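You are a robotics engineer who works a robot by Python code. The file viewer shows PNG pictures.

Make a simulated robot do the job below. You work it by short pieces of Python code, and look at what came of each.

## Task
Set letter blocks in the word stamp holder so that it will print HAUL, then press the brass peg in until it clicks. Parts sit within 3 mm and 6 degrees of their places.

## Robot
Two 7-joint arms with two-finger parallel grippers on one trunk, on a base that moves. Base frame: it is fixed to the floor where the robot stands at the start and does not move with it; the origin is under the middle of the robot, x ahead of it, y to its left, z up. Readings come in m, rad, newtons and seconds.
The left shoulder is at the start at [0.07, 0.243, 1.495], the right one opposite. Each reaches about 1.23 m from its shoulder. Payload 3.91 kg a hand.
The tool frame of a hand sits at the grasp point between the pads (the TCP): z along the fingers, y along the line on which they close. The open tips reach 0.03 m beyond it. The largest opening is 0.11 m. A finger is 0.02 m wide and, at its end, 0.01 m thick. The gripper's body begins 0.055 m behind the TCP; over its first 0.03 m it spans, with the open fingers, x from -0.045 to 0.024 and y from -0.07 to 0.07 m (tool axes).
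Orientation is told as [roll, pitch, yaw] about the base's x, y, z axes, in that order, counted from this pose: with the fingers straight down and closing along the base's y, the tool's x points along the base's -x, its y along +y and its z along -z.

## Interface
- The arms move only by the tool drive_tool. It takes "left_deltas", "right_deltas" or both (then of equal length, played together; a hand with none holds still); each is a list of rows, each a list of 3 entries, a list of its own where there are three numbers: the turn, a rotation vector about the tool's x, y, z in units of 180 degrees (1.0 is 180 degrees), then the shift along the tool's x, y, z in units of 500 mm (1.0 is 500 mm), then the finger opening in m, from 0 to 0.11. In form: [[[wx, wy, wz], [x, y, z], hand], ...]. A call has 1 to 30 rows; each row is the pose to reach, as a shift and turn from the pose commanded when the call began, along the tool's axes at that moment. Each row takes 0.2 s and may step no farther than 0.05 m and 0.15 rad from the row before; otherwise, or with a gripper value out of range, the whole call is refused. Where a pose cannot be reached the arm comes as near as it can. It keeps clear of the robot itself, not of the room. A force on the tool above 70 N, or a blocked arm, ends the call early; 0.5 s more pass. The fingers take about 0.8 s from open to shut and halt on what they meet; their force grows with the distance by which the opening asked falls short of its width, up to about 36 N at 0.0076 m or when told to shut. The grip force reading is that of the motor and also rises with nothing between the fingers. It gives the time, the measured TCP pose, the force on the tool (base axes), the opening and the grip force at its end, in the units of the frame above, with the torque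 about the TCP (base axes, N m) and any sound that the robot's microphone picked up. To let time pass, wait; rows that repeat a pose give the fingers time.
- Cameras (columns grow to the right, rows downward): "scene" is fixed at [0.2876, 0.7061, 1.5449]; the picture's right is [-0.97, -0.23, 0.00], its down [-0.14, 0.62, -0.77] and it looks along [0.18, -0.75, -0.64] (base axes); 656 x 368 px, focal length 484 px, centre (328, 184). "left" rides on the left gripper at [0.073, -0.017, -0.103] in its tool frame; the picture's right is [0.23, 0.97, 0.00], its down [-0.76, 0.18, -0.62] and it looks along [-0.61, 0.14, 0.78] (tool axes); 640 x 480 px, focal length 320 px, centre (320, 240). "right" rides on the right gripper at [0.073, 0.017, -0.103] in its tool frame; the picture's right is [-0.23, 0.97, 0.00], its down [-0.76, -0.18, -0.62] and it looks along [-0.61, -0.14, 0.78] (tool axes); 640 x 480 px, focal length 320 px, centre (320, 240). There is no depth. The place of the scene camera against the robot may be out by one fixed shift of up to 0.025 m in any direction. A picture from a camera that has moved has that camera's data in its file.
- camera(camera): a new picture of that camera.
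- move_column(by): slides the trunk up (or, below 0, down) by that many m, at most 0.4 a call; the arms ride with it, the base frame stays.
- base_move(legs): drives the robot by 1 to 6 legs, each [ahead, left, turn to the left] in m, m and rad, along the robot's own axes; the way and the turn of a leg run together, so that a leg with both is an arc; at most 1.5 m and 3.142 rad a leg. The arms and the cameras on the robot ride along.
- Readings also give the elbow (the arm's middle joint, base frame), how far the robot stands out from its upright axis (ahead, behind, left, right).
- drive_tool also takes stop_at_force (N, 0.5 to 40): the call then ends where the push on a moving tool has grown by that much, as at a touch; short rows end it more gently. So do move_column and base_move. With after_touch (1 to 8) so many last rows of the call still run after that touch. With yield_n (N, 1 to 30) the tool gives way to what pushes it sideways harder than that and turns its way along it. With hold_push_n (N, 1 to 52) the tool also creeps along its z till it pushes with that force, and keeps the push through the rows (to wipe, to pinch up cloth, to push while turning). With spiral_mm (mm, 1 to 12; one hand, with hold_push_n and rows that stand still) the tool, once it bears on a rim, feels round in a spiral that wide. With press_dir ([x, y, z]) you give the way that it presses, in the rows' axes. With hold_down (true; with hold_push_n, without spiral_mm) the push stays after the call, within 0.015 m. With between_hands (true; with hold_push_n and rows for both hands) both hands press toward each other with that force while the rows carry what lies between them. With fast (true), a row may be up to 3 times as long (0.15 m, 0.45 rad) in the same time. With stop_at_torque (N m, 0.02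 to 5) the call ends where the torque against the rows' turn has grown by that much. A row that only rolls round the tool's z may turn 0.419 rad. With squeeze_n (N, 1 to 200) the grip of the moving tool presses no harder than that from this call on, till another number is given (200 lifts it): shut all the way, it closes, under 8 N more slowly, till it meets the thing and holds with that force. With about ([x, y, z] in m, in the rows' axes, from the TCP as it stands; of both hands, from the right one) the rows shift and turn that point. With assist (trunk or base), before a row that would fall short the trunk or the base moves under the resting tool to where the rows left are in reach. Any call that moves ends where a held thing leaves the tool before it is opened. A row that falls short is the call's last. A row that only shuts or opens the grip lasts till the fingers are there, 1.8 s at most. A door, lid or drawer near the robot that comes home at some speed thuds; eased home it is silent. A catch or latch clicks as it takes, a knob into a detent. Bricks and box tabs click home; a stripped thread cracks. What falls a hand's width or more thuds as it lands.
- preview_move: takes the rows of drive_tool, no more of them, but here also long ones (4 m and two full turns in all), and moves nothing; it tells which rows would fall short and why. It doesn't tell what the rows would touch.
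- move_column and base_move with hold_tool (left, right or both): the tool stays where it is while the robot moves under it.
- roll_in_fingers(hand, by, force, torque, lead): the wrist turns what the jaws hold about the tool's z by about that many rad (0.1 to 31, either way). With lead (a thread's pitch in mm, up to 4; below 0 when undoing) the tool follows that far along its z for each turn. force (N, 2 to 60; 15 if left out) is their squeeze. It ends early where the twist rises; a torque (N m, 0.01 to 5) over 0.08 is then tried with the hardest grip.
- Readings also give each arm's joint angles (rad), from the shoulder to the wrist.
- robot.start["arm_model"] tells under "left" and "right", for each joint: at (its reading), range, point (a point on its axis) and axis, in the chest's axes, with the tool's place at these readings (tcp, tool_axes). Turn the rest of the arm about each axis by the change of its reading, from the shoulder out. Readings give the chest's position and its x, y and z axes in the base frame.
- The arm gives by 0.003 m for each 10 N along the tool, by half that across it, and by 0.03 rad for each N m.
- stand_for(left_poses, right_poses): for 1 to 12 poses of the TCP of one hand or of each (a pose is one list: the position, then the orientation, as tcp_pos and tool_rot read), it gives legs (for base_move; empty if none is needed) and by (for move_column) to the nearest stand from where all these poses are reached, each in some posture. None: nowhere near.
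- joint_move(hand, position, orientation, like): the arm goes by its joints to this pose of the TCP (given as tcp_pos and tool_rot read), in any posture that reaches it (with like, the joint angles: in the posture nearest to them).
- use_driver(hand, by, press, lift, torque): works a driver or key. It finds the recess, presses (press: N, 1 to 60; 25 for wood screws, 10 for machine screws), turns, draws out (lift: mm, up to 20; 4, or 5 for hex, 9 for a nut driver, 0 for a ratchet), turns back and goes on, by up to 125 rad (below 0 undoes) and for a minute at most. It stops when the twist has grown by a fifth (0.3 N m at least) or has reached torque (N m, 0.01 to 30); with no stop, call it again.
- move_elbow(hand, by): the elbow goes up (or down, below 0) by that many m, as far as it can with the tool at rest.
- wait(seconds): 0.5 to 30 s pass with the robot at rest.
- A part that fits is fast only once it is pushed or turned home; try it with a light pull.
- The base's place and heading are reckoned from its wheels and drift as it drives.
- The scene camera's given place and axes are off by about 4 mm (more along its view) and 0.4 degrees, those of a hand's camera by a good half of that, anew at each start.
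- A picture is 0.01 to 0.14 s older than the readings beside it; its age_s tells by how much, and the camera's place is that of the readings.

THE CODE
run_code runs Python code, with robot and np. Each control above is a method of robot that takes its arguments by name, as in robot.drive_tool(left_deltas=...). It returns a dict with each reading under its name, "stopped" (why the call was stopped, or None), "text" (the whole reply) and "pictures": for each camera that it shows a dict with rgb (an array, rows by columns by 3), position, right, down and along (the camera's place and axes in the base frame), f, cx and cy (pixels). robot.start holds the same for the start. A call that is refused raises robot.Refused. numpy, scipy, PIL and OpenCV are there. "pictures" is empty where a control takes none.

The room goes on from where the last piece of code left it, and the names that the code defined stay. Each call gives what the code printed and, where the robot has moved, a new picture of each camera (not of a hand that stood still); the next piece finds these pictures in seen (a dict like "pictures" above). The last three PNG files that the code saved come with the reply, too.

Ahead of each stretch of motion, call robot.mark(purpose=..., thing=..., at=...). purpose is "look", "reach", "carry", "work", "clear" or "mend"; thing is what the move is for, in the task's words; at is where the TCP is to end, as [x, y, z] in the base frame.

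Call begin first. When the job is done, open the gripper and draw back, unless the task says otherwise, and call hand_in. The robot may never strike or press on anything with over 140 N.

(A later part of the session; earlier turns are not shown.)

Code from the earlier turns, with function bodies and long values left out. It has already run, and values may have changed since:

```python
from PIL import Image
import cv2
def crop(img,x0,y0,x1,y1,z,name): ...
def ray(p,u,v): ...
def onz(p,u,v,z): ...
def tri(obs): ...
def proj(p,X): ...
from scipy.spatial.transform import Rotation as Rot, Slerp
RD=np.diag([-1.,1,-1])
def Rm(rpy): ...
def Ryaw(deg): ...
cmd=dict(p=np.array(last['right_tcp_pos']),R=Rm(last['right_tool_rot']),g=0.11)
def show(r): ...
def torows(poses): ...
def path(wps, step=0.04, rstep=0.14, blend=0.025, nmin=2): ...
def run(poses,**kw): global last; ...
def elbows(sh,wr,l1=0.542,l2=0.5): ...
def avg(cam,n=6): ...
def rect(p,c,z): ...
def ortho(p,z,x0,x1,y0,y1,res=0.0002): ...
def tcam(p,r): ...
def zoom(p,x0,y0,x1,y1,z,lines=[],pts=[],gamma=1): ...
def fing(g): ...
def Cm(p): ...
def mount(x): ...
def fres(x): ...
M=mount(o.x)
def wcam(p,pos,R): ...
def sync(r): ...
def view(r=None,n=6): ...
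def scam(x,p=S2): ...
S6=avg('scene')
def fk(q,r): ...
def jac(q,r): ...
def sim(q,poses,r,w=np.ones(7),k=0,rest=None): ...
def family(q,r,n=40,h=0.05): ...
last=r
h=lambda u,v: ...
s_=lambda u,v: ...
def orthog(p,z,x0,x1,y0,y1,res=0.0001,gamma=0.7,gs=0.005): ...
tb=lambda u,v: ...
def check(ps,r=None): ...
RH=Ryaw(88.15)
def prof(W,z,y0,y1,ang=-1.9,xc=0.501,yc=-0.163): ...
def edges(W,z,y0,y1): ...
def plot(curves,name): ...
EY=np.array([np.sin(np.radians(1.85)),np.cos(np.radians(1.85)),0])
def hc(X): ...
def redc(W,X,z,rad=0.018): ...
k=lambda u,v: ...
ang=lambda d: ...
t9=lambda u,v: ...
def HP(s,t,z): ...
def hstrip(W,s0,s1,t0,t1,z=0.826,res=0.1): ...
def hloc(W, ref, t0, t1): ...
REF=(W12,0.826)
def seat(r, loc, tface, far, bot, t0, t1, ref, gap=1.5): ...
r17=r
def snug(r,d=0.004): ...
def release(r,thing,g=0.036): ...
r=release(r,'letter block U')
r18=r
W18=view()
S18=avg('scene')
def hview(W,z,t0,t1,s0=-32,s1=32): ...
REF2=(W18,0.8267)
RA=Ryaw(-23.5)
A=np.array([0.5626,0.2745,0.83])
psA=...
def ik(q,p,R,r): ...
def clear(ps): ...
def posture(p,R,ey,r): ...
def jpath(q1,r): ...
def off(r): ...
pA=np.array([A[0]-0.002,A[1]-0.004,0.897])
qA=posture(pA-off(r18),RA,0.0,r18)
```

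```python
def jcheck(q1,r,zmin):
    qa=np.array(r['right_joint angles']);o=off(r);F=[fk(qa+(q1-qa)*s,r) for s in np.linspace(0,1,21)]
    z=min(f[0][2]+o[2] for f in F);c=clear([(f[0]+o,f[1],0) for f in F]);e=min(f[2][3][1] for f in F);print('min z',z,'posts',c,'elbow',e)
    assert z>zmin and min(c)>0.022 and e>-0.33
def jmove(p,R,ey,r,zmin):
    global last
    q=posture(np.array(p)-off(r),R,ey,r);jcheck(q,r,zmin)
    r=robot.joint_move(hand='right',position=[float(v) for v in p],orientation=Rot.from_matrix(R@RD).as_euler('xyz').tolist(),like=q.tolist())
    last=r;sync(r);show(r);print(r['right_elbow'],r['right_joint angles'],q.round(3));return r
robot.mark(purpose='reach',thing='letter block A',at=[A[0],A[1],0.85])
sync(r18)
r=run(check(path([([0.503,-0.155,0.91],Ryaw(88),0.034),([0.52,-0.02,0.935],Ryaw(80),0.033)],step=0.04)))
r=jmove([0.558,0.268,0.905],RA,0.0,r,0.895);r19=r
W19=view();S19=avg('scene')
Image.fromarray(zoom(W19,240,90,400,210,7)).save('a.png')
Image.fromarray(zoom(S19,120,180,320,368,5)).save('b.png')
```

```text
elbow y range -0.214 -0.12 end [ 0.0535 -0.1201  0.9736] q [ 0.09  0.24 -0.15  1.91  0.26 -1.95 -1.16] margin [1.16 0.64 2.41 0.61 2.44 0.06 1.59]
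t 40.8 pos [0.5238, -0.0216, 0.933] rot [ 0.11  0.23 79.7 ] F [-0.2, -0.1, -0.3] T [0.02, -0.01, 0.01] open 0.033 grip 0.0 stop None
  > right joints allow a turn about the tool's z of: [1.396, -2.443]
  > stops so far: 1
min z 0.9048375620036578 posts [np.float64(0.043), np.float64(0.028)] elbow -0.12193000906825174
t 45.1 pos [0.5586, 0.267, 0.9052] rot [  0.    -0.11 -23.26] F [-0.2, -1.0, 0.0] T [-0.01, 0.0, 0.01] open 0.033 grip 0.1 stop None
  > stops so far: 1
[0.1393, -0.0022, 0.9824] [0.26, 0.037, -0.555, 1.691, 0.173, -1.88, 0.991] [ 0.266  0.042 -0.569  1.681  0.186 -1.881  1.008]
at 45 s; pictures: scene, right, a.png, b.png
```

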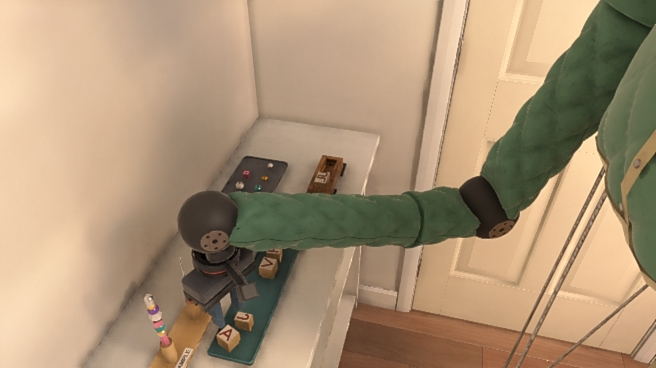

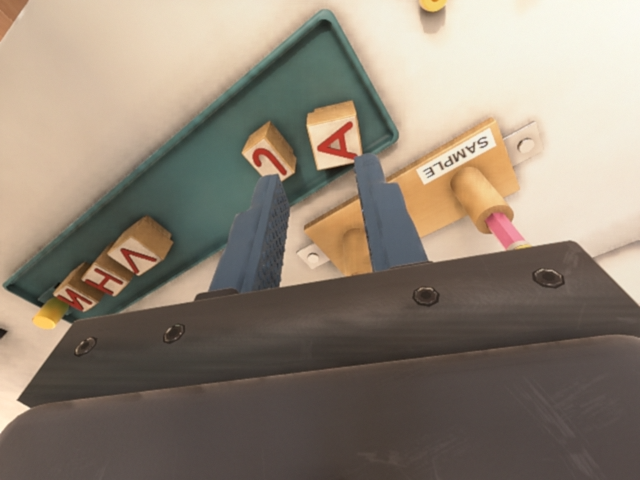

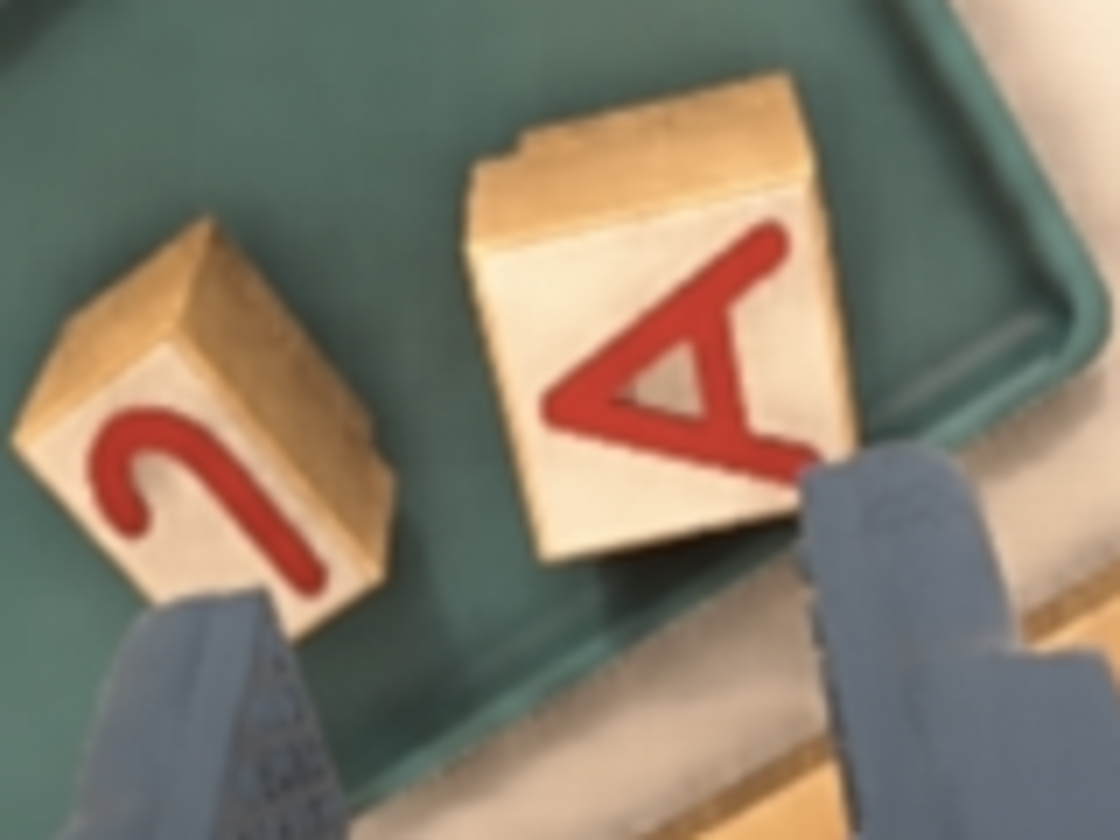

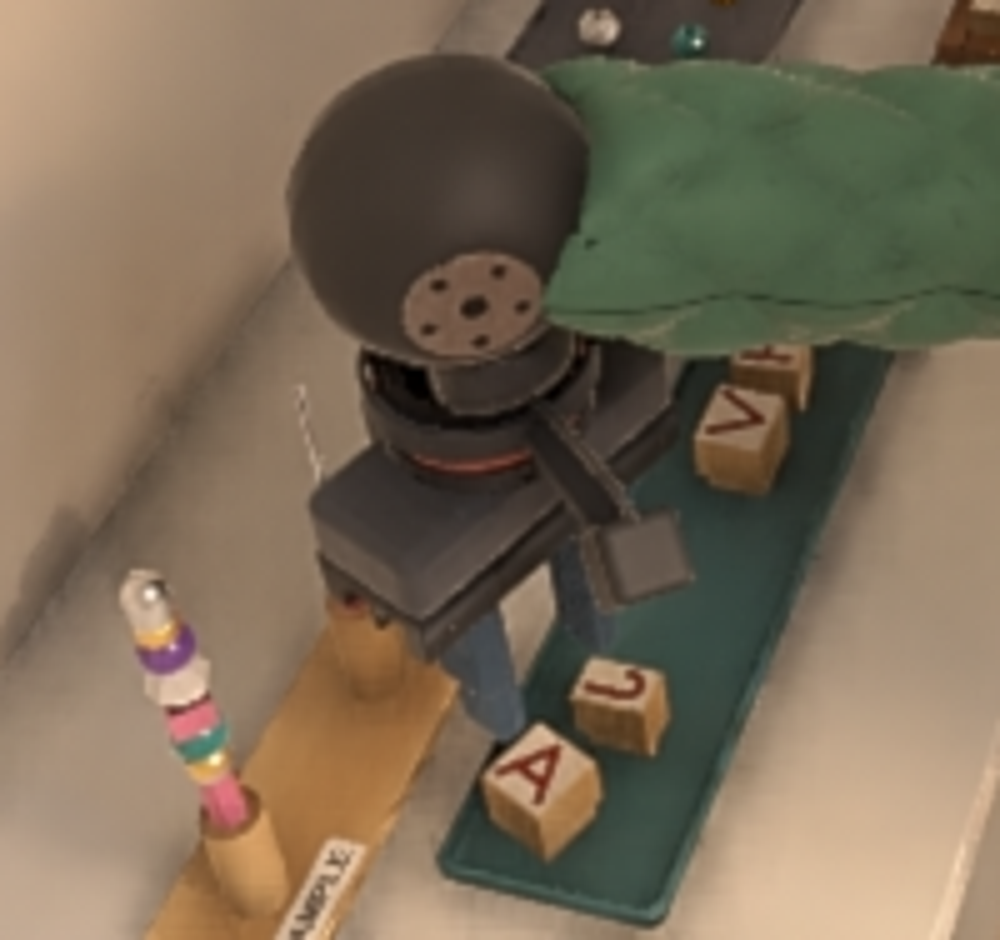

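```python
k=lambda u,v:(240+u/7,90+v/7)
X=np.array([onz(W19,*k(*a),0.83) for a in [(466,245),(817,168),(860,445),(800,513),(543,564)]]);print(X)
an=[ang(X[1]-X[0])-90,ang(X[2]-X[1]),ang(X[3]-X[4])-90,ang(X[4]-X[0])];A=(X[1]+X[4])/2;print(an,A,np.linalg.norm(X[1]-X[0]),np.linalg.norm(X[4]-X[0]))
RA=Ryaw(np.mean(an));Jc=onz(W19,*k(384,580),0.83);print('J corner in tool',RA.T@(Jc-A))
c0=redc(W19,A,0.8315,0.02);sync(r19)
r=run(check(path([([A[0],A[1],0.868],RA,0.033)],step=0.016)));r20=r
W20=view();c1=redc(W20,A,0.8315,0.02);print(c0,c1)
Image.fromarray(zoom(W20,240,110,400,230,7)).save('a.png')
```

```text
[[0.5446 0.2679 0.83  ]
 [0.556  0.2934 0.83  ]
 [0.5773 0.2842 0.83  ]
 [0.5794 0.2769 0.83  ]
 [0.5703 0.2564 0.83  ]]
[np.float64(-24.12313868011273), np.float64(-23.425386186176233), np.float64(-24.12931816170635), np.float64(-24.2183706803328)] [0.5631 0.2749 0.83  ] 0.027926700888172448 0.028133707978567877
J corner in tool [-0.0125 -0.0279  0.    ]
elbow y range 0.006 0.011 end [0.1446 0.0108 0.9823] q [ 0.27  0.02 -0.56  1.58  0.16 -1.8   0.99] margin [1.42 0.42 2.   0.87 2.69 0.15 2.01]
t 46.2 pos [0.5626, 0.2778, 0.8697] rot [ -0.29  -0.11 -24.29] F [-1.0, -0.7, -0.2] T [-0.02, 0.0, 0.02] open 0.033 grip 0.0 stop None
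  > right joints allow a turn about the tool's z of: [0.698, -4.712]
  > stops so far: 1
(array([0.5632, 0.2758]), np.int64(3793)) (array([0.5627, 0.2782]), np.int64(4156))
at 46 s; pictures: scene, right, a.png
```

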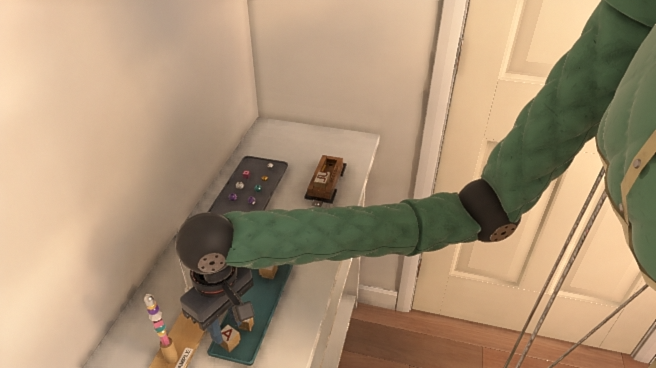

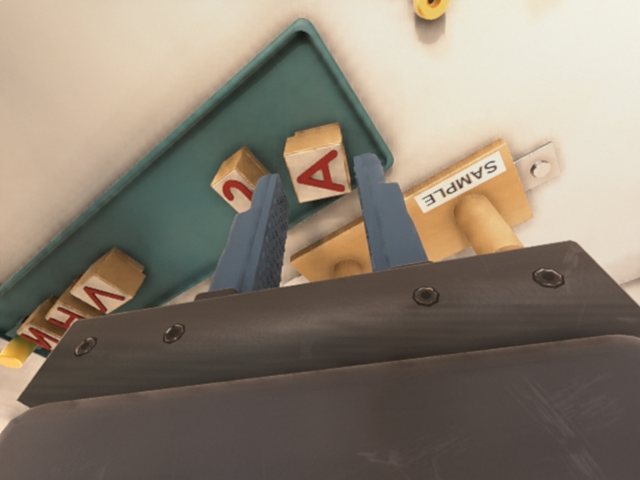

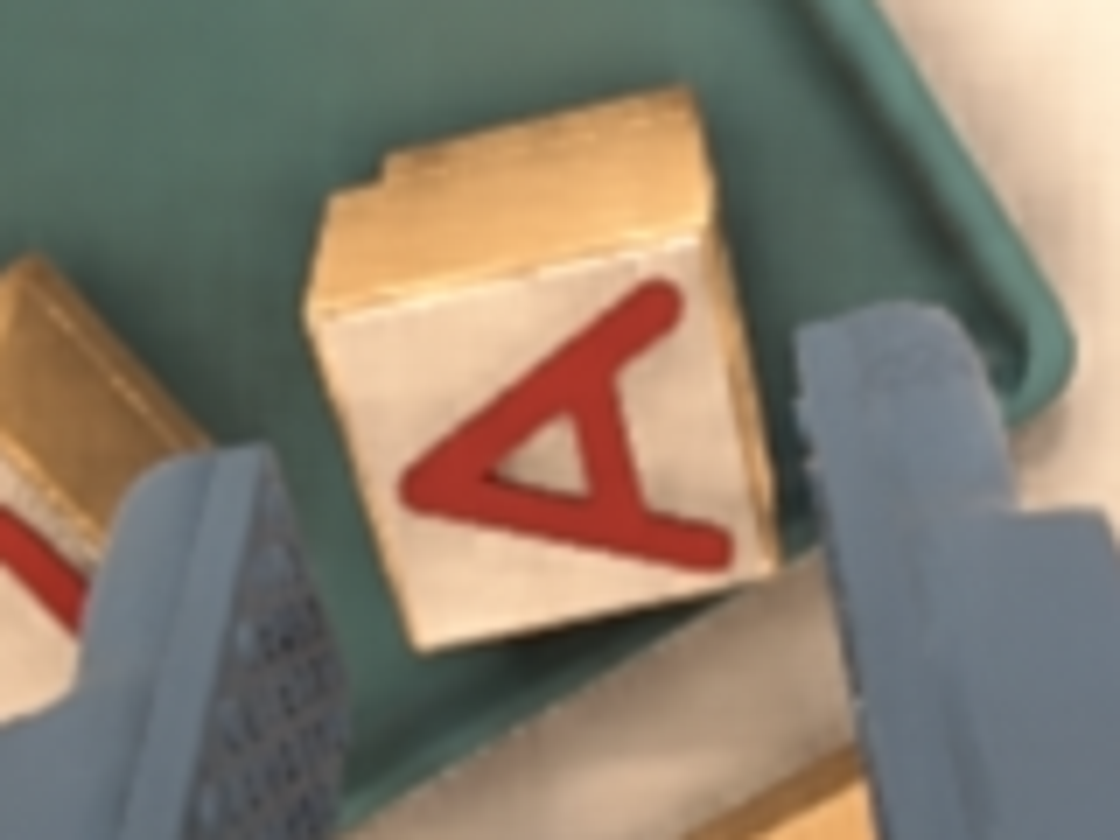

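```python
k=lambda u,v:(240+u/7,110+v/7)
X,m,l,a=rect(W20,[k(302,308),k(717,215),k(779,570),k(420,658)],0.83);print(m,l,a)
sync(r20);A=m+RA[:,1]*0.0004
r=run(check(path([([A[0],A[1],0.864],RA,0.033),([A[0],A[1],0.850],RA,0.033)],step=0.008)),stop_at_force=5)
if not r['stopped']:
    r=run([(cmd['p'],cmd['R'],0.0)],squeeze_n=20)
    W21=view();r21=r
    Image.fromarray(zoom(W21,265,110,375,230,9,gamma=0.9)).save('a.png')
```

```text
[0.5621 0.2774 0.83  ] [0.0283 0.027  0.0274 0.0284] [  65.8068  -25.387  -111.2843  156.4638]
elbow y range 0.013 0.014 end [0.1412 0.0134 0.9812] q [ 0.26  0.01 -0.56  1.55  0.15 -1.76  0.99] margin [1.41 0.41 2.   0.94 2.71 0.21 2.01]
t 47.5 pos [0.5624, 0.2766, 0.849] rot [ -0.06   0.46 -23.84] F [0.3, -0.9, 0.3] T [0.04, -0.02, 0.0] open 0.033 grip 0.0 stop None
  > right joints allow a turn about the tool's z of: [0.698, -4.712]
  > stops so far: 1
t 48.2 pos [0.562, 0.2768, 0.8499] rot [  0.06  -0.06 -23.95] F [0.2, -0.7, 1.2] T [-0.01, 0.01, 0.01] open 0.0269 grip 16.9 stop None
  > right joints allow a turn about the tool's z of: [0.698, -4.712]
  > stops so far: 1
at 48 s; pictures: scene, right, a.png
```

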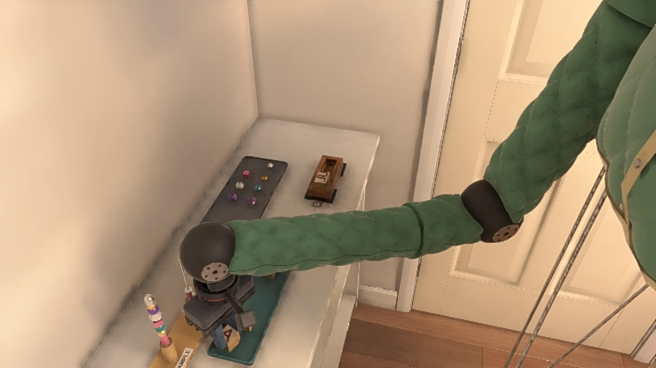

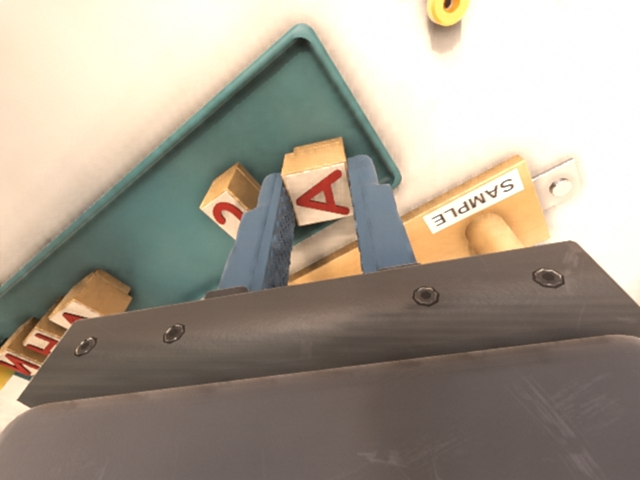

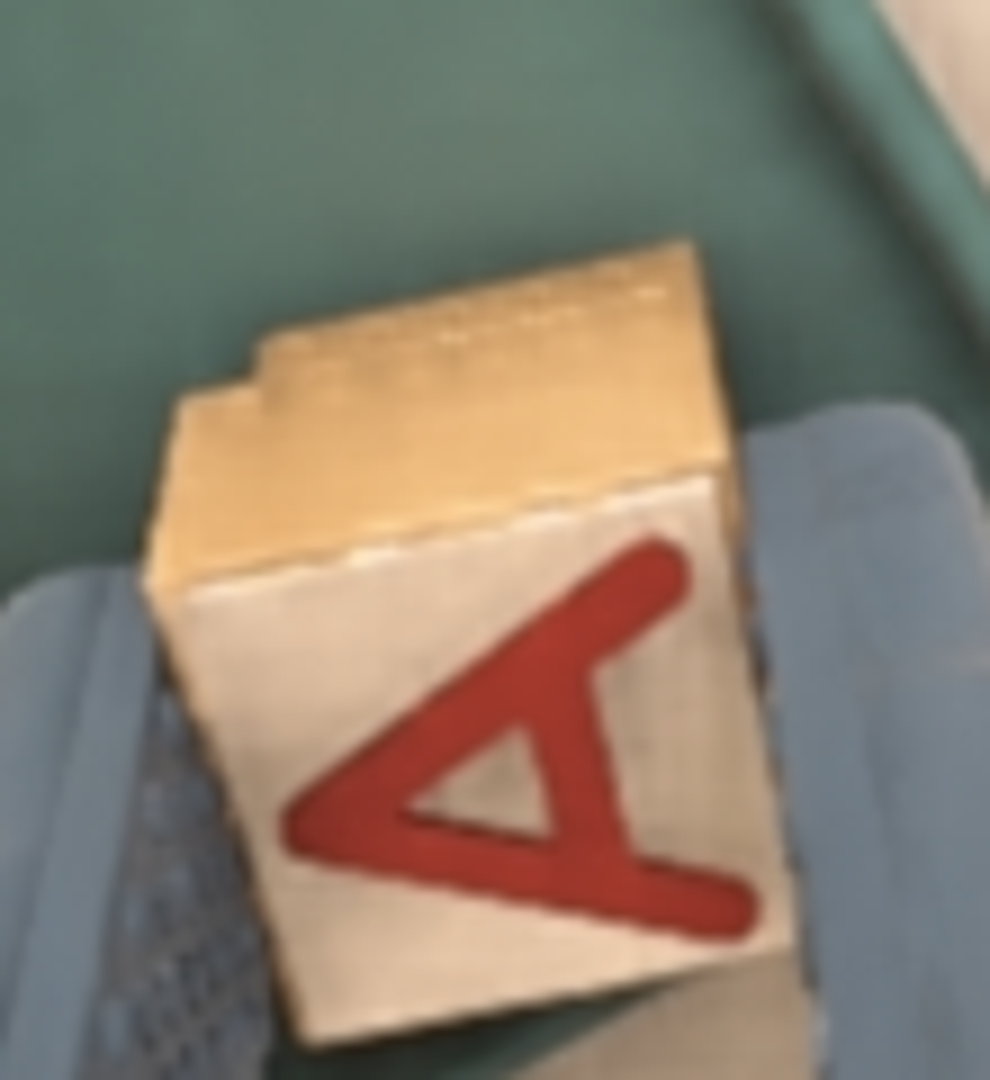

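```python
for z in (0.019,0.020):
    X,m,l,a=rect(M,[t9(142,580),t9(738,455),t9(808,940),t9(305,1052)],z);print(z,m,l,a,X[:,0],onz(M,*t9(692,238),z+0.028))
sync(r21);p0=cmd['p'].copy()
robot.mark(purpose='carry',thing='letter block A',at=HP(0.8,-46,0.862).tolist())
ps=check(path([(p0+[0,0,0.038],cmd['R'],0),(p0+[-0.012,-0.02,0.066],Ryaw(-23),0),([0.52,0.02,0.935],Ryaw(-5),0)],step=0.033));print(clear(ps))
r=run(ps);print(r['right_elbow'])
r=jmove(HP(0.8,-44,0.915),RH,-0.20,r,0.908);r22=r
W22=view();print(hloc(W22,REF2,-78,-52))
```

```text
0.019 [0.0002 0.0002 0.019 ] [0.0281 0.0268 0.0268 0.0279] [  90.2995 -177.4636  -92.2297   -0.2117] [ 0.014   0.0138 -0.0129 -0.014 ] [0.0134 0.0137 0.047 ]
0.02 [-0.0003  0.0001  0.02  ] [0.0283 0.027  0.027  0.0282] [  90.2995 -177.4636  -92.2297   -0.2117] [ 0.0135  0.0134 -0.0136 -0.0147] [0.013  0.0137 0.048 ]
elbow y range -0.196 0.013 end [ 0.0846 -0.1955  1.004 ] q [ 0.16  0.4  -0.38  1.91  0.45 -1.88  0.58] margin [1.31 0.41 2.   0.6  2.41 0.1  2.01]
[np.float64(0.044), np.float64(0.021)]
t 51.3 pos [0.5205, 0.0199, 0.9326] rot [ 0.17  0.06 -4.81] F [-0.4, -0.2, -0.5] T [-0.02, 0.01, 0.0] open 0.0269 grip 17.5 stop None
  > right joints allow a turn about the tool's z of: [2.094, -4.189]
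  > stops so far: 1
[0.0784, -0.1978, 1.0033]
min z 0.915 posts [np.float64(0.171), np.float64(0.255)] elbow -0.20503005856077477
t 54.8 pos [0.5007, -0.207, 0.9159] rot [ 0.11  0.29 88.01] F [-0.4, -0.8, 0.1] T [0.02, 0.01, 0.02] open 0.0269 grip 17.2 stop None
  > stops so far: 1
[0.004, -0.2172, 0.9998] [-0.007, 0.417, 0.066, 1.861, 0.431, -1.85, -1.482] [-0.     0.386  0.093  1.858  0.402 -1.872 -1.518]
{'s': 1.33, 'dt': np.float64(0.6), 'z': np.float64(0.8258), 'q': 0.97}
at 55 s; pictures: scene, right
```

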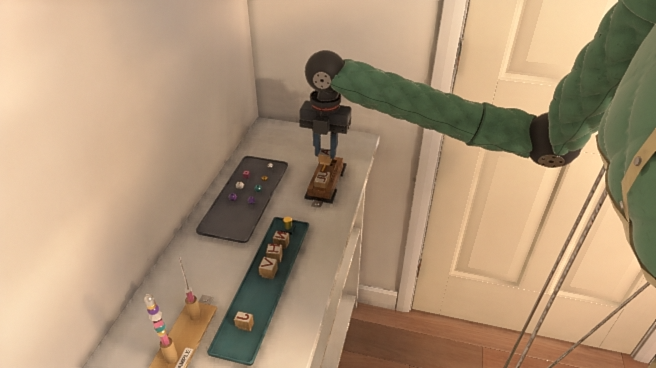

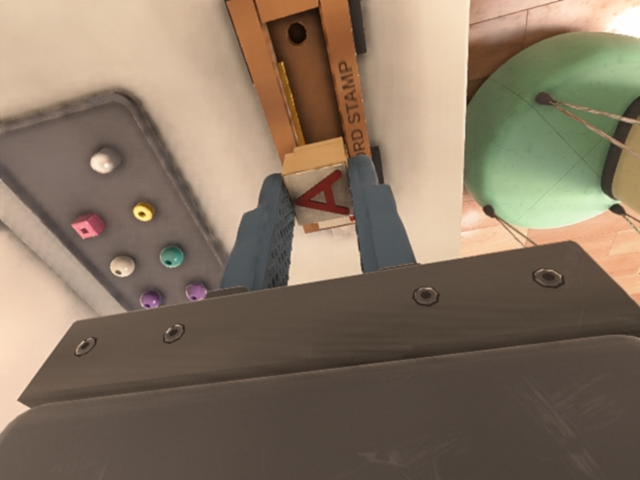

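```python
Image.fromarray(hview(W22,0.8145,-130,-40)).save('b.png')
r,W23=seat(r22,hloc(W22,REF2,-83,-52),-32.0,14.3,0.0475,-84,-60,REF2);r23=r
Image.fromarray(zoom(W23,260,90,385,280,5,gamma=0.7)).save('a.png')
```

```text
elbow y range -0.22 -0.214 end [ 0.005  -0.2142  0.9983] q [-0.    0.41  0.04  1.77  0.41 -1.77 -1.5 ] margin [1.15 0.81 2.51 0.68 2.43 0.16 1.5 ]
t 57.2 pos [0.5012, -0.2109, 0.875] rot [-0.29 -0.23 88.01] F [-0.3, -0.4, -0.2] T [-0.04, -0.02, 0.02] open 0.0269 grip 16.8 stop None
  > right joints allow a turn about the tool's z of: [2.269, -1.92]
  > stops so far: 1
{'s': 1.43, 'dt': np.float64(1.3), 'z': np.float64(0.8255), 'q': 0.86} [  1.7 -47.9]
elbow y range -0.216 -0.214 end [ 0.0032 -0.2139  0.998 ] q [-0.01  0.41  0.03  1.75  0.41 -1.74 -1.5 ] margin [1.15 0.81 2.53 0.74 2.44 0.24 1.5 ]
t 58.9 pos [0.5011, -0.2104, 0.8667] rot [ 0.34  0.23 88.29] F [-0.8, -3.6, 0.2] T [-0.13, 0.02, -0.02] open 0.0269 grip 17.3 stop stopped in row 6 (right hand): the force on the tool changed by as much as was asked; the commanded pose now lies on the row's line, as far along as the tool got
  > right joints allow a turn about the tool's z of: [2.269, -1.92]
  > stops so far: 1
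  > stopped in row 6 (right hand): the force on the tool changed by as much as was asked; the commanded pose now lies on the row's line, as far along as the tool got
{'s': 1.68, 'dt': np.float64(1.2), 'z': np.float64(0.8245), 'q': 0.84} [  1.6 -47.4] bottom under rim 0.005299999999999985 gap 2.299999999999997
at 59 s; pictures: scene, right, b.png, a.png
```

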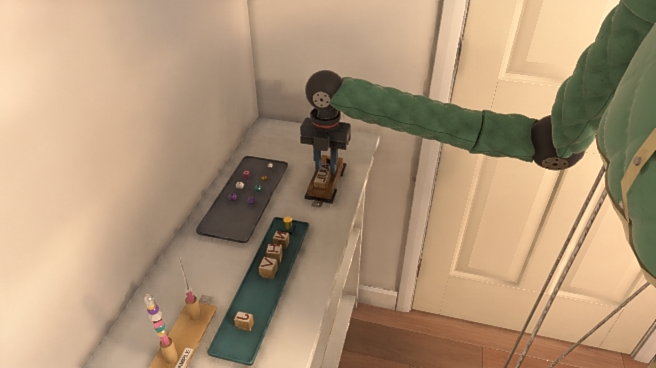

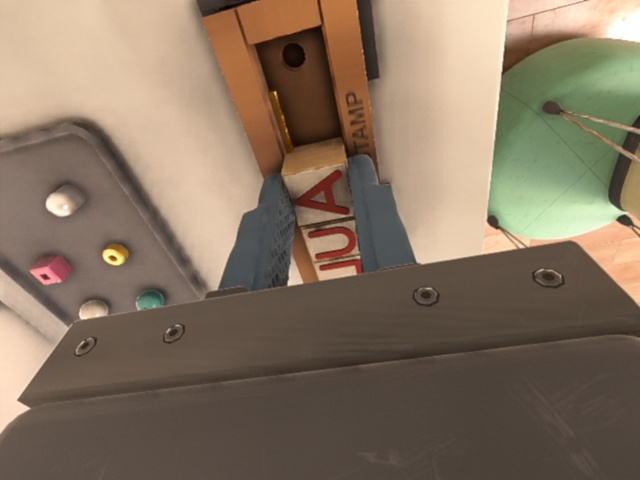

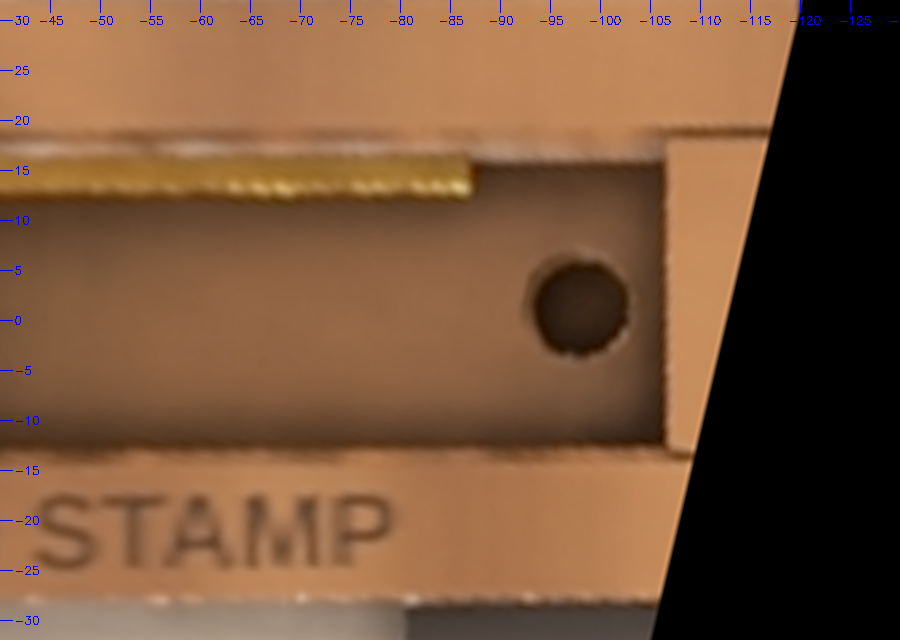

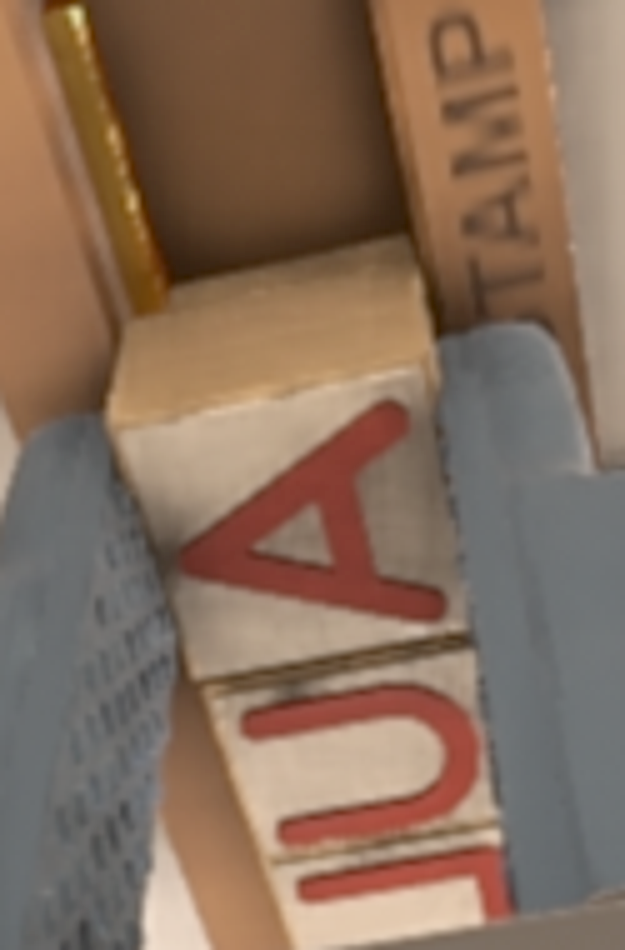

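```python
sync(r23)
r=run(check(path([(cmd['p']+[0,0,-0.009],RH,0)],step=0.002)),stop_at_force=10);r24=r
W24=view();loc=hloc(W24,REF2,-84,-62);print(loc,hc(r['right_tcp_pos']),'under rim',loc['z']-r['right_tcp_pos'][2]+0.0475)
Image.fromarray(np.hstack([zoom(W,260,90,385,280,5,gamma=0.7) for W in (W23,W24)])).save('a.png')
Image.fromarray(hview(W24,loc['z']+0.0165,-110,10)).save('b.png')
```

```text
elbow y range -0.213 -0.211 end [ 0.0031 -0.2115  0.9969] q [-0.01  0.4   0.04  1.75  0.4  -1.74 -1.51] margin [1.15 0.8  2.53 0.76 2.46 0.25 1.49]
t 60.8 pos [0.5007, -0.2101, 0.8633] rot [ 0.17  0.   88.41] F [-1.8, -3.3, -0.4] T [-0.14, 0.05, 0.04] open 0.0269 grip 17.7 stop stopped in row 6 (right hand): the force on the tool changed by as much as was asked; the commanded pose now lies on the row's line, as far along as the tool got
  > right joints allow a turn about the tool's z of: [2.269, -1.92]
  > stops so far: 1
  > stopped in row 6 (right hand): the force on the tool changed by as much as was asked; the commanded pose now lies on the row's line, as far along as the tool got
{'s': 1.23, 'dt': np.float64(1.3), 'z': np.float64(0.8251), 'q': 0.84} [  1.2 -47.1] under rim 0.009299999999999989
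at 61 s; pictures: scene, right, a.png, b.png
```

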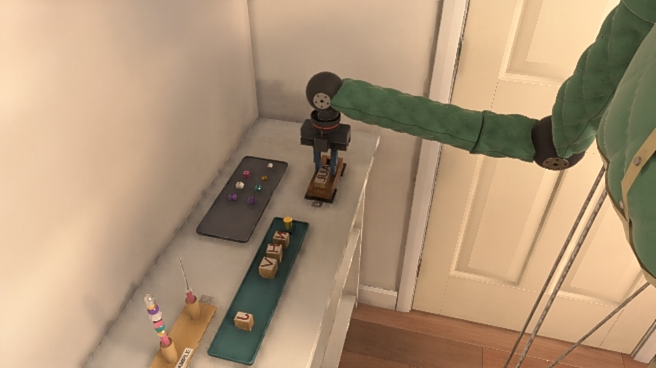

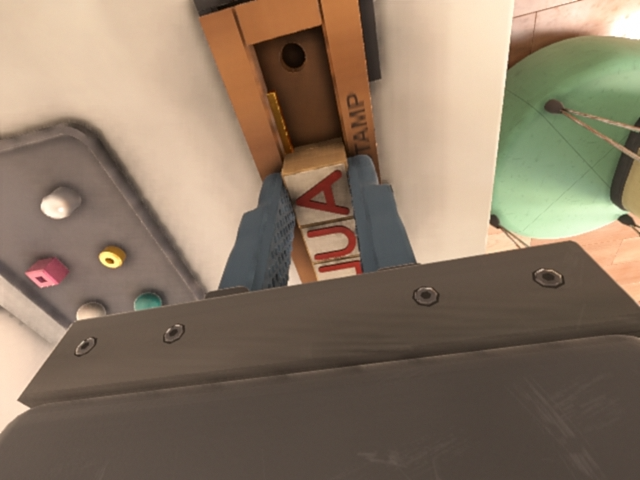

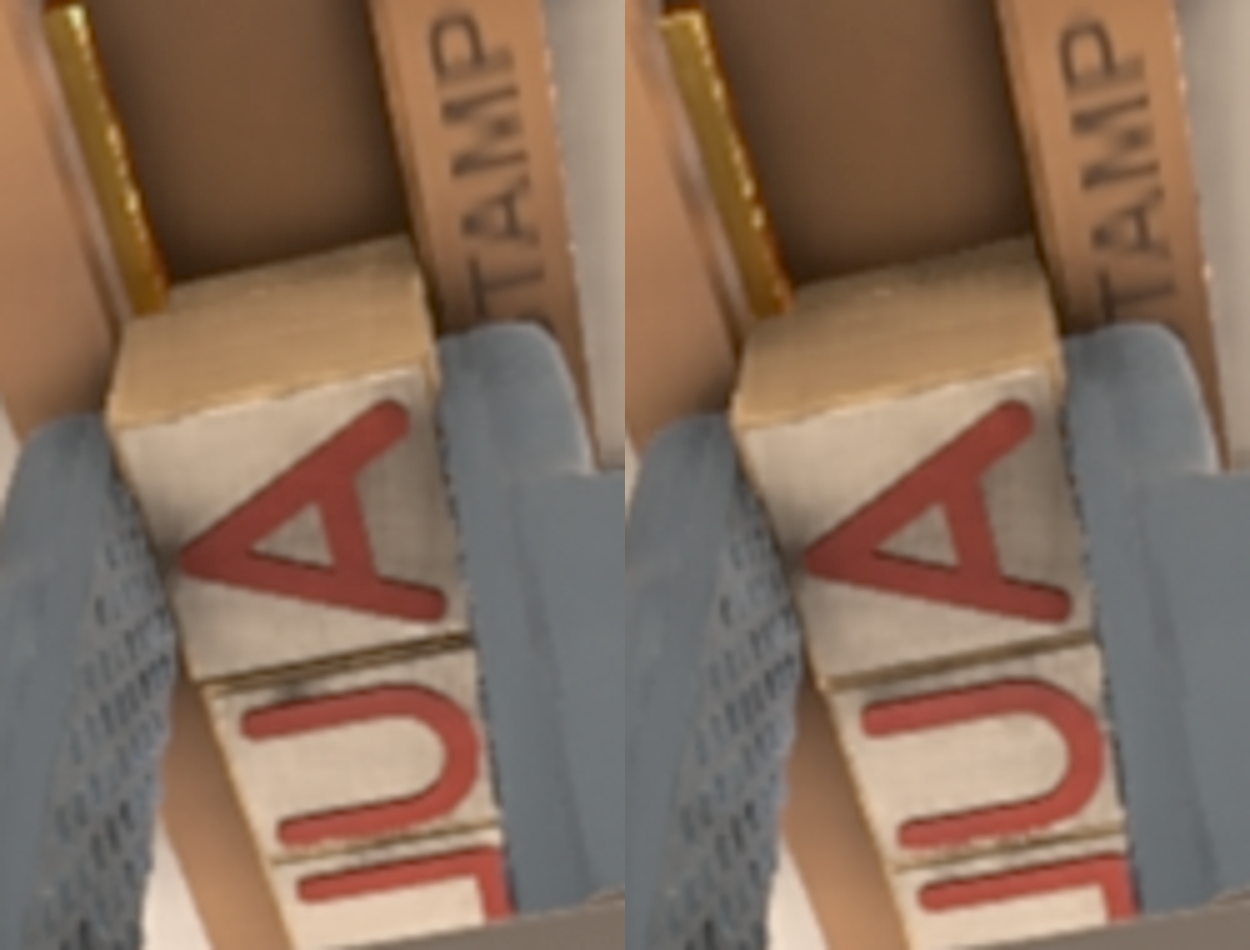

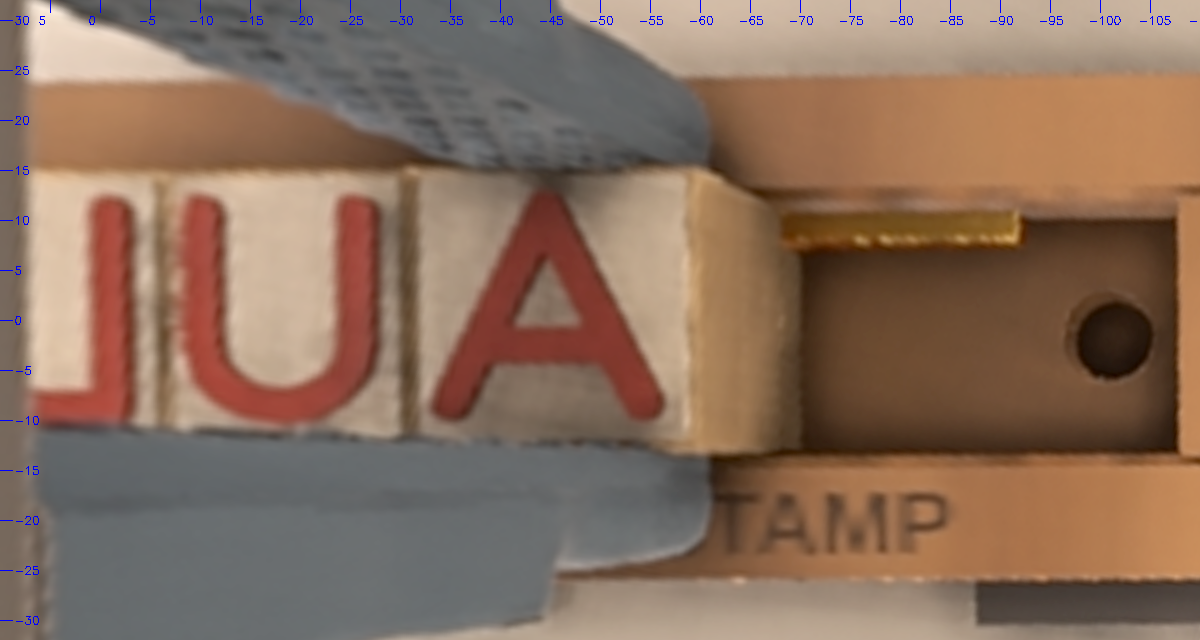

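```python
sync(r24);p0=cmd['p'].copy();R_=cmd['R'].copy()
r=run([(p0+EY*d,R_,0) for d in (0.0004,0.0008,0.0012,0.0016,0.002)],hold_push_n=5);r25=r
W25=view();loc=hloc(W25,REF2,-84,-62);print(loc,hc(r['right_tcp_pos']),'under rim',loc['z']-r['right_tcp_pos'][2]+0.0475)
Image.fromarray(np.hstack([zoom(W,260,90,385,280,5,gamma=0.7) for W in (W24,W25)])).save('a.png')
Image.fromarray(hview(W25,loc['z']+0.0165,-110,10)).save('b.png')
```

```text
t 62.1 pos [0.5007, -0.2097, 0.8633] rot [ 0.17  0.34 88.41] F [-3.0, -7.7, 4.2] T [-0.21, 0.09, 0.05] open 0.0269 grip 17.0 stop None
  > right joints allow a turn about the tool's z of: [2.269, -1.92]
  > stops so far: 1
{'s': 1.28, 'dt': np.float64(1.2), 'z': np.float64(0.8251), 'q': 0.85} [  1.2 -46.7] under rim 0.009299999999999989
at 62 s; pictures: scene, a.png, b.png
```

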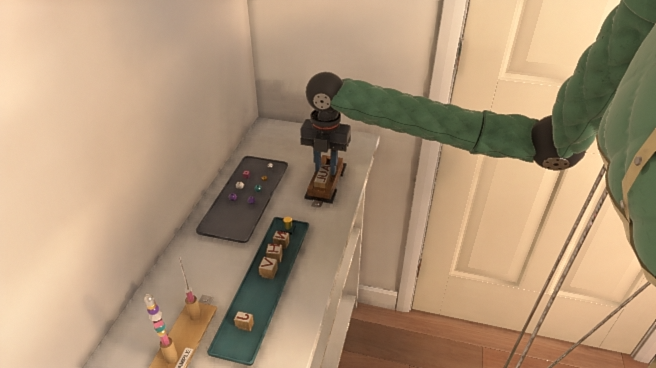

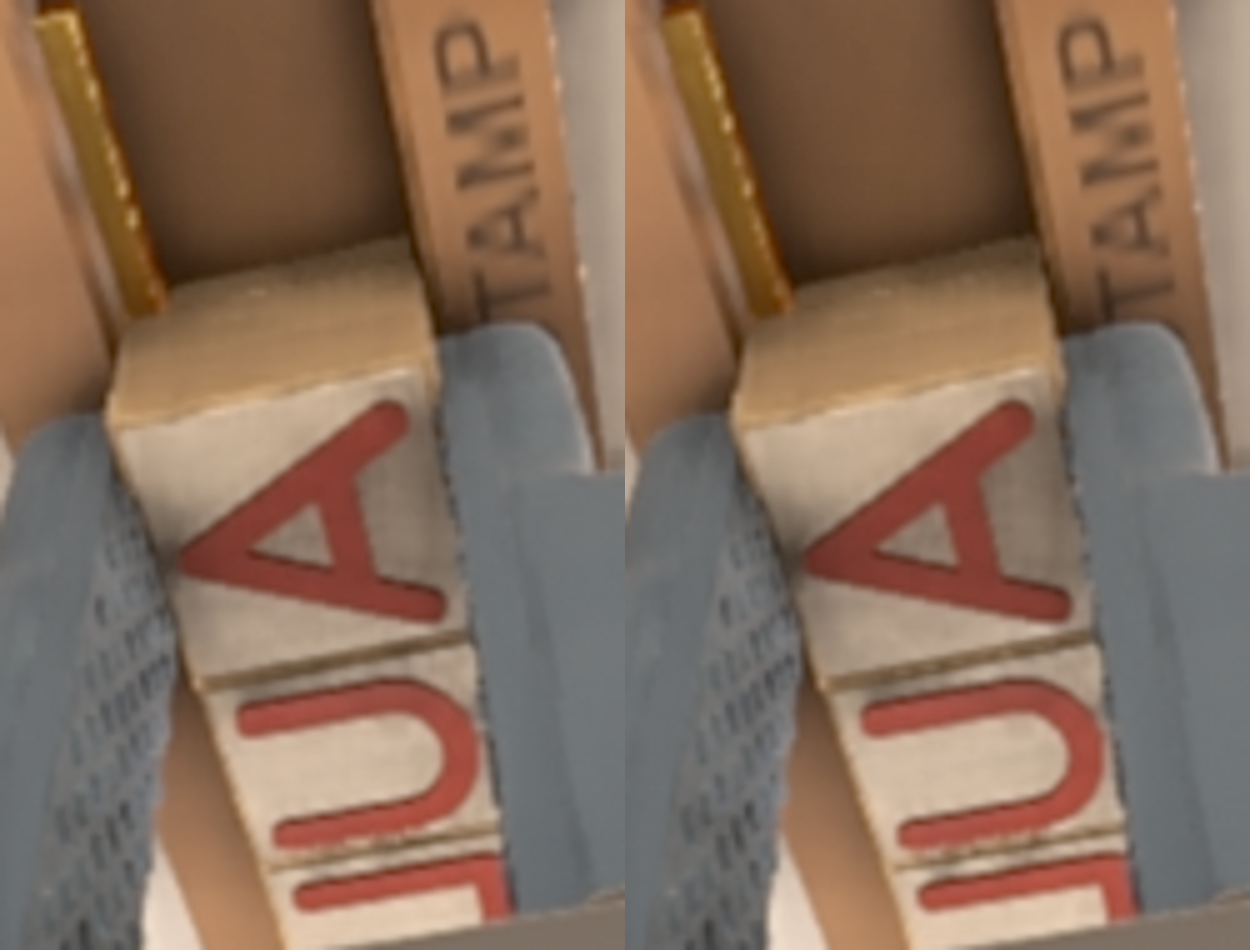

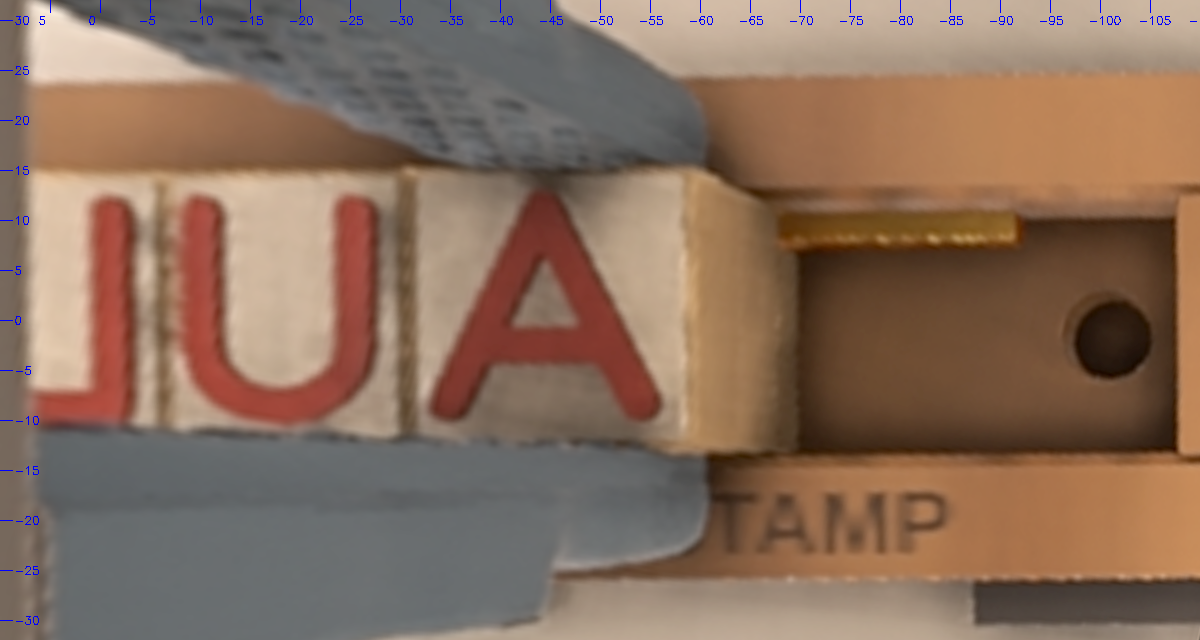

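```python
sync(r25);p0=cmd['p'].copy()-EY*0.0008;R_=cmd['R'].copy()
robot.mark(purpose='clear',thing='letter block A',at=(p0+[0,0,0.03]).tolist())
r=run([(p0+[0,0,0.001],R_,0.036),(p0+[0,0,0.001],R_,0.036),(p0+[0,0,0.001],R_,0.036),(p0+[0,0,0.001],R_,0.036)][:1])
assert r['right_opening']>0.031
sync(r);p0=cmd['p'].copy();R_=cmd['R'].copy()
r=run([(p0+[0,0,0.005],R_,0.036),(p0+[0,0,0.017],R_,0.036),(p0+[0,0,0.03],R_,0.036)]);r26=r
W26=view();S26=avg('scene');loc26=hloc(W26,REF2,-84,-55);print(loc26)
Image.fromarray(hview(W26,loc26['z']+0.018,-112,22)).save('a.png')
Image.fromarray(np.hstack([zoom(S,200,200,320,368,5) for S in (S6,S26)])).save('b.png')
```

```text
t 63.0 pos [0.4994, -0.2081, 0.8632] rot [-0.23 -0.29 88.46] F [0.6, -1.2, 0.9] T [-0.02, -0.03, 0.01] open 0.0361 grip 0.1 stop None
  > right joints allow a turn about the tool's z of: [2.269, -1.92]
  > stops so far: 1
t 64.1 pos [0.5009, -0.2087, 0.8938] rot [-0.23 -0.29 88.46] F [1.1, -0.2, -0.4] T [0.01, -0.02, 0.0] open 0.0361 grip 0.0 stop None
  > right joints allow a turn about the tool's z of: [2.269, -1.92]
  > stops so far: 1
{'s': 2.23, 'dt': np.float64(0.4), 'z': np.float64(0.8263), 'q': 0.87}
at 64 s; pictures: scene, right, a.png, b.png
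```

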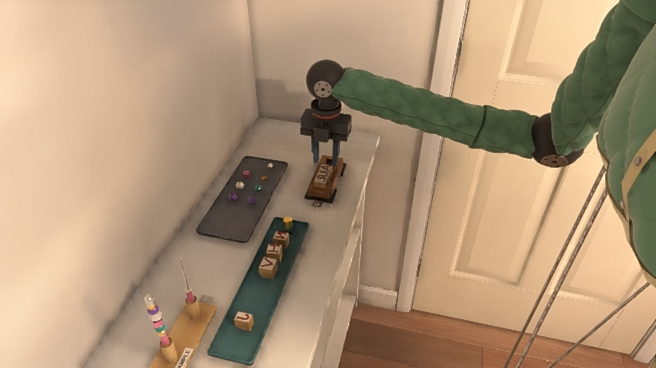

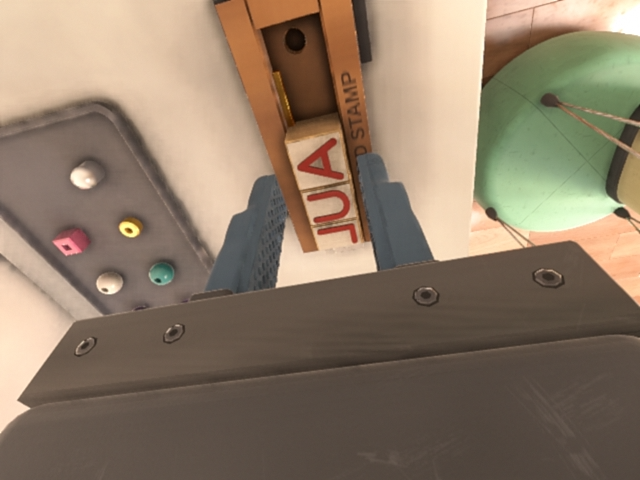

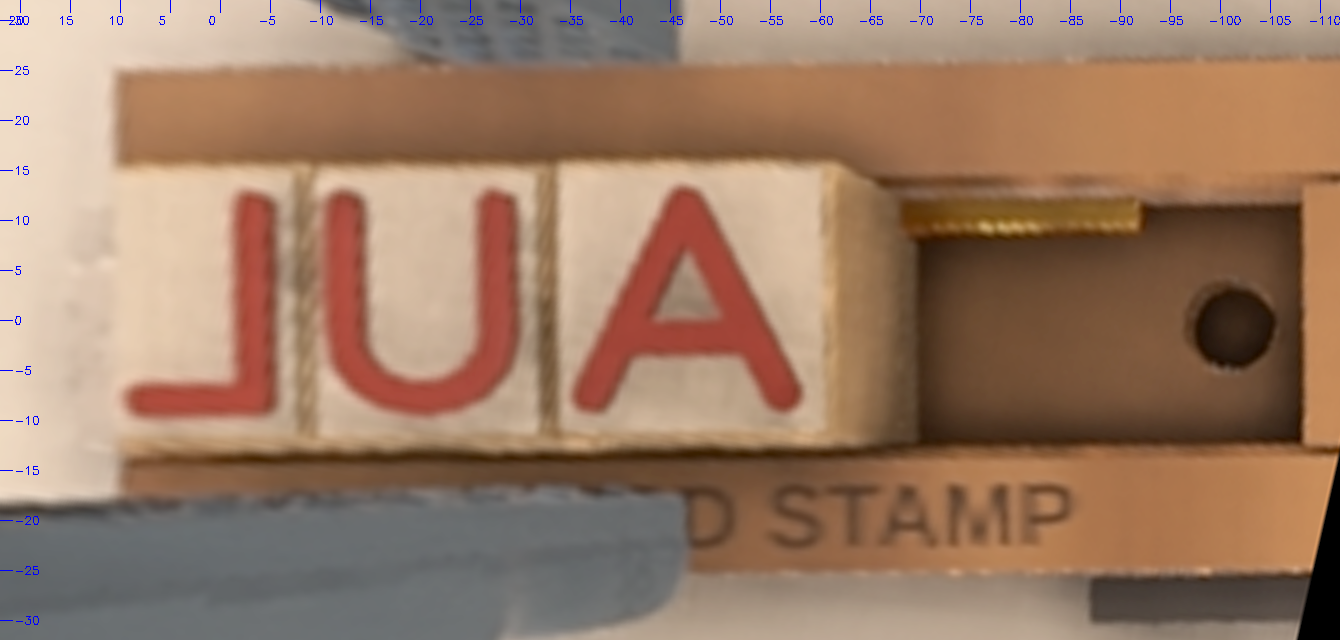

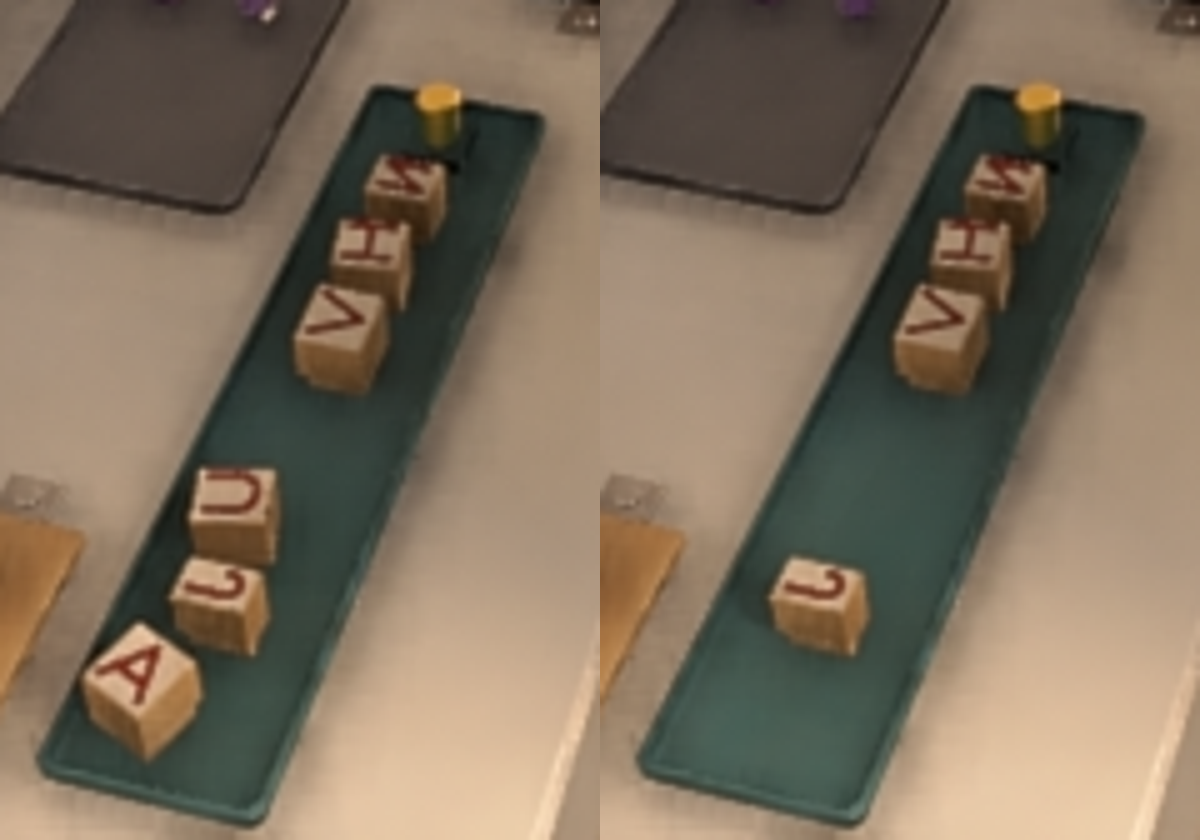

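```python
REF3=(W26,loc26['z'])
sync(r26);H=np.array([0.5465,0.0638,0.83]);RHh=Ryaw(97)
robot.mark(purpose='reach',thing='letter block H',at=[H[0],H[1],0.85])
r=run(check(path([([0.506,-0.175,0.908],Ryaw(89),0.036),([0.542,0.035,0.903],Ryaw(96),0.036),([H[0],H[1],0.874],RHh,0.036)],step=0.036)));r27=r
W27=view()
Image.fromarray(zoom(W27,240,100,400,230,7)).save('a.png')
```

```text
elbow y range -0.215 -0.09 end [ 0.0795 -0.0904  0.9707] q [ 0.14  0.19 -0.3   1.76  0.23 -1.83 -1.36] margin [1.16 0.59 2.26 0.66 2.44 0.12 1.53]
t 66.5 pos [0.5478, 0.0642, 0.8722] rot [ 0.06  0.23 96.66] F [0.3, 0.5, 0.9] T [0.0, -0.01, 0.03] open 0.0361 grip 0.1 stop None
  > right joints allow a turn about the tool's z of: [1.222, -2.269]
  > stops so far: 1
at 66 s; pictures: scene, right, a.png
```

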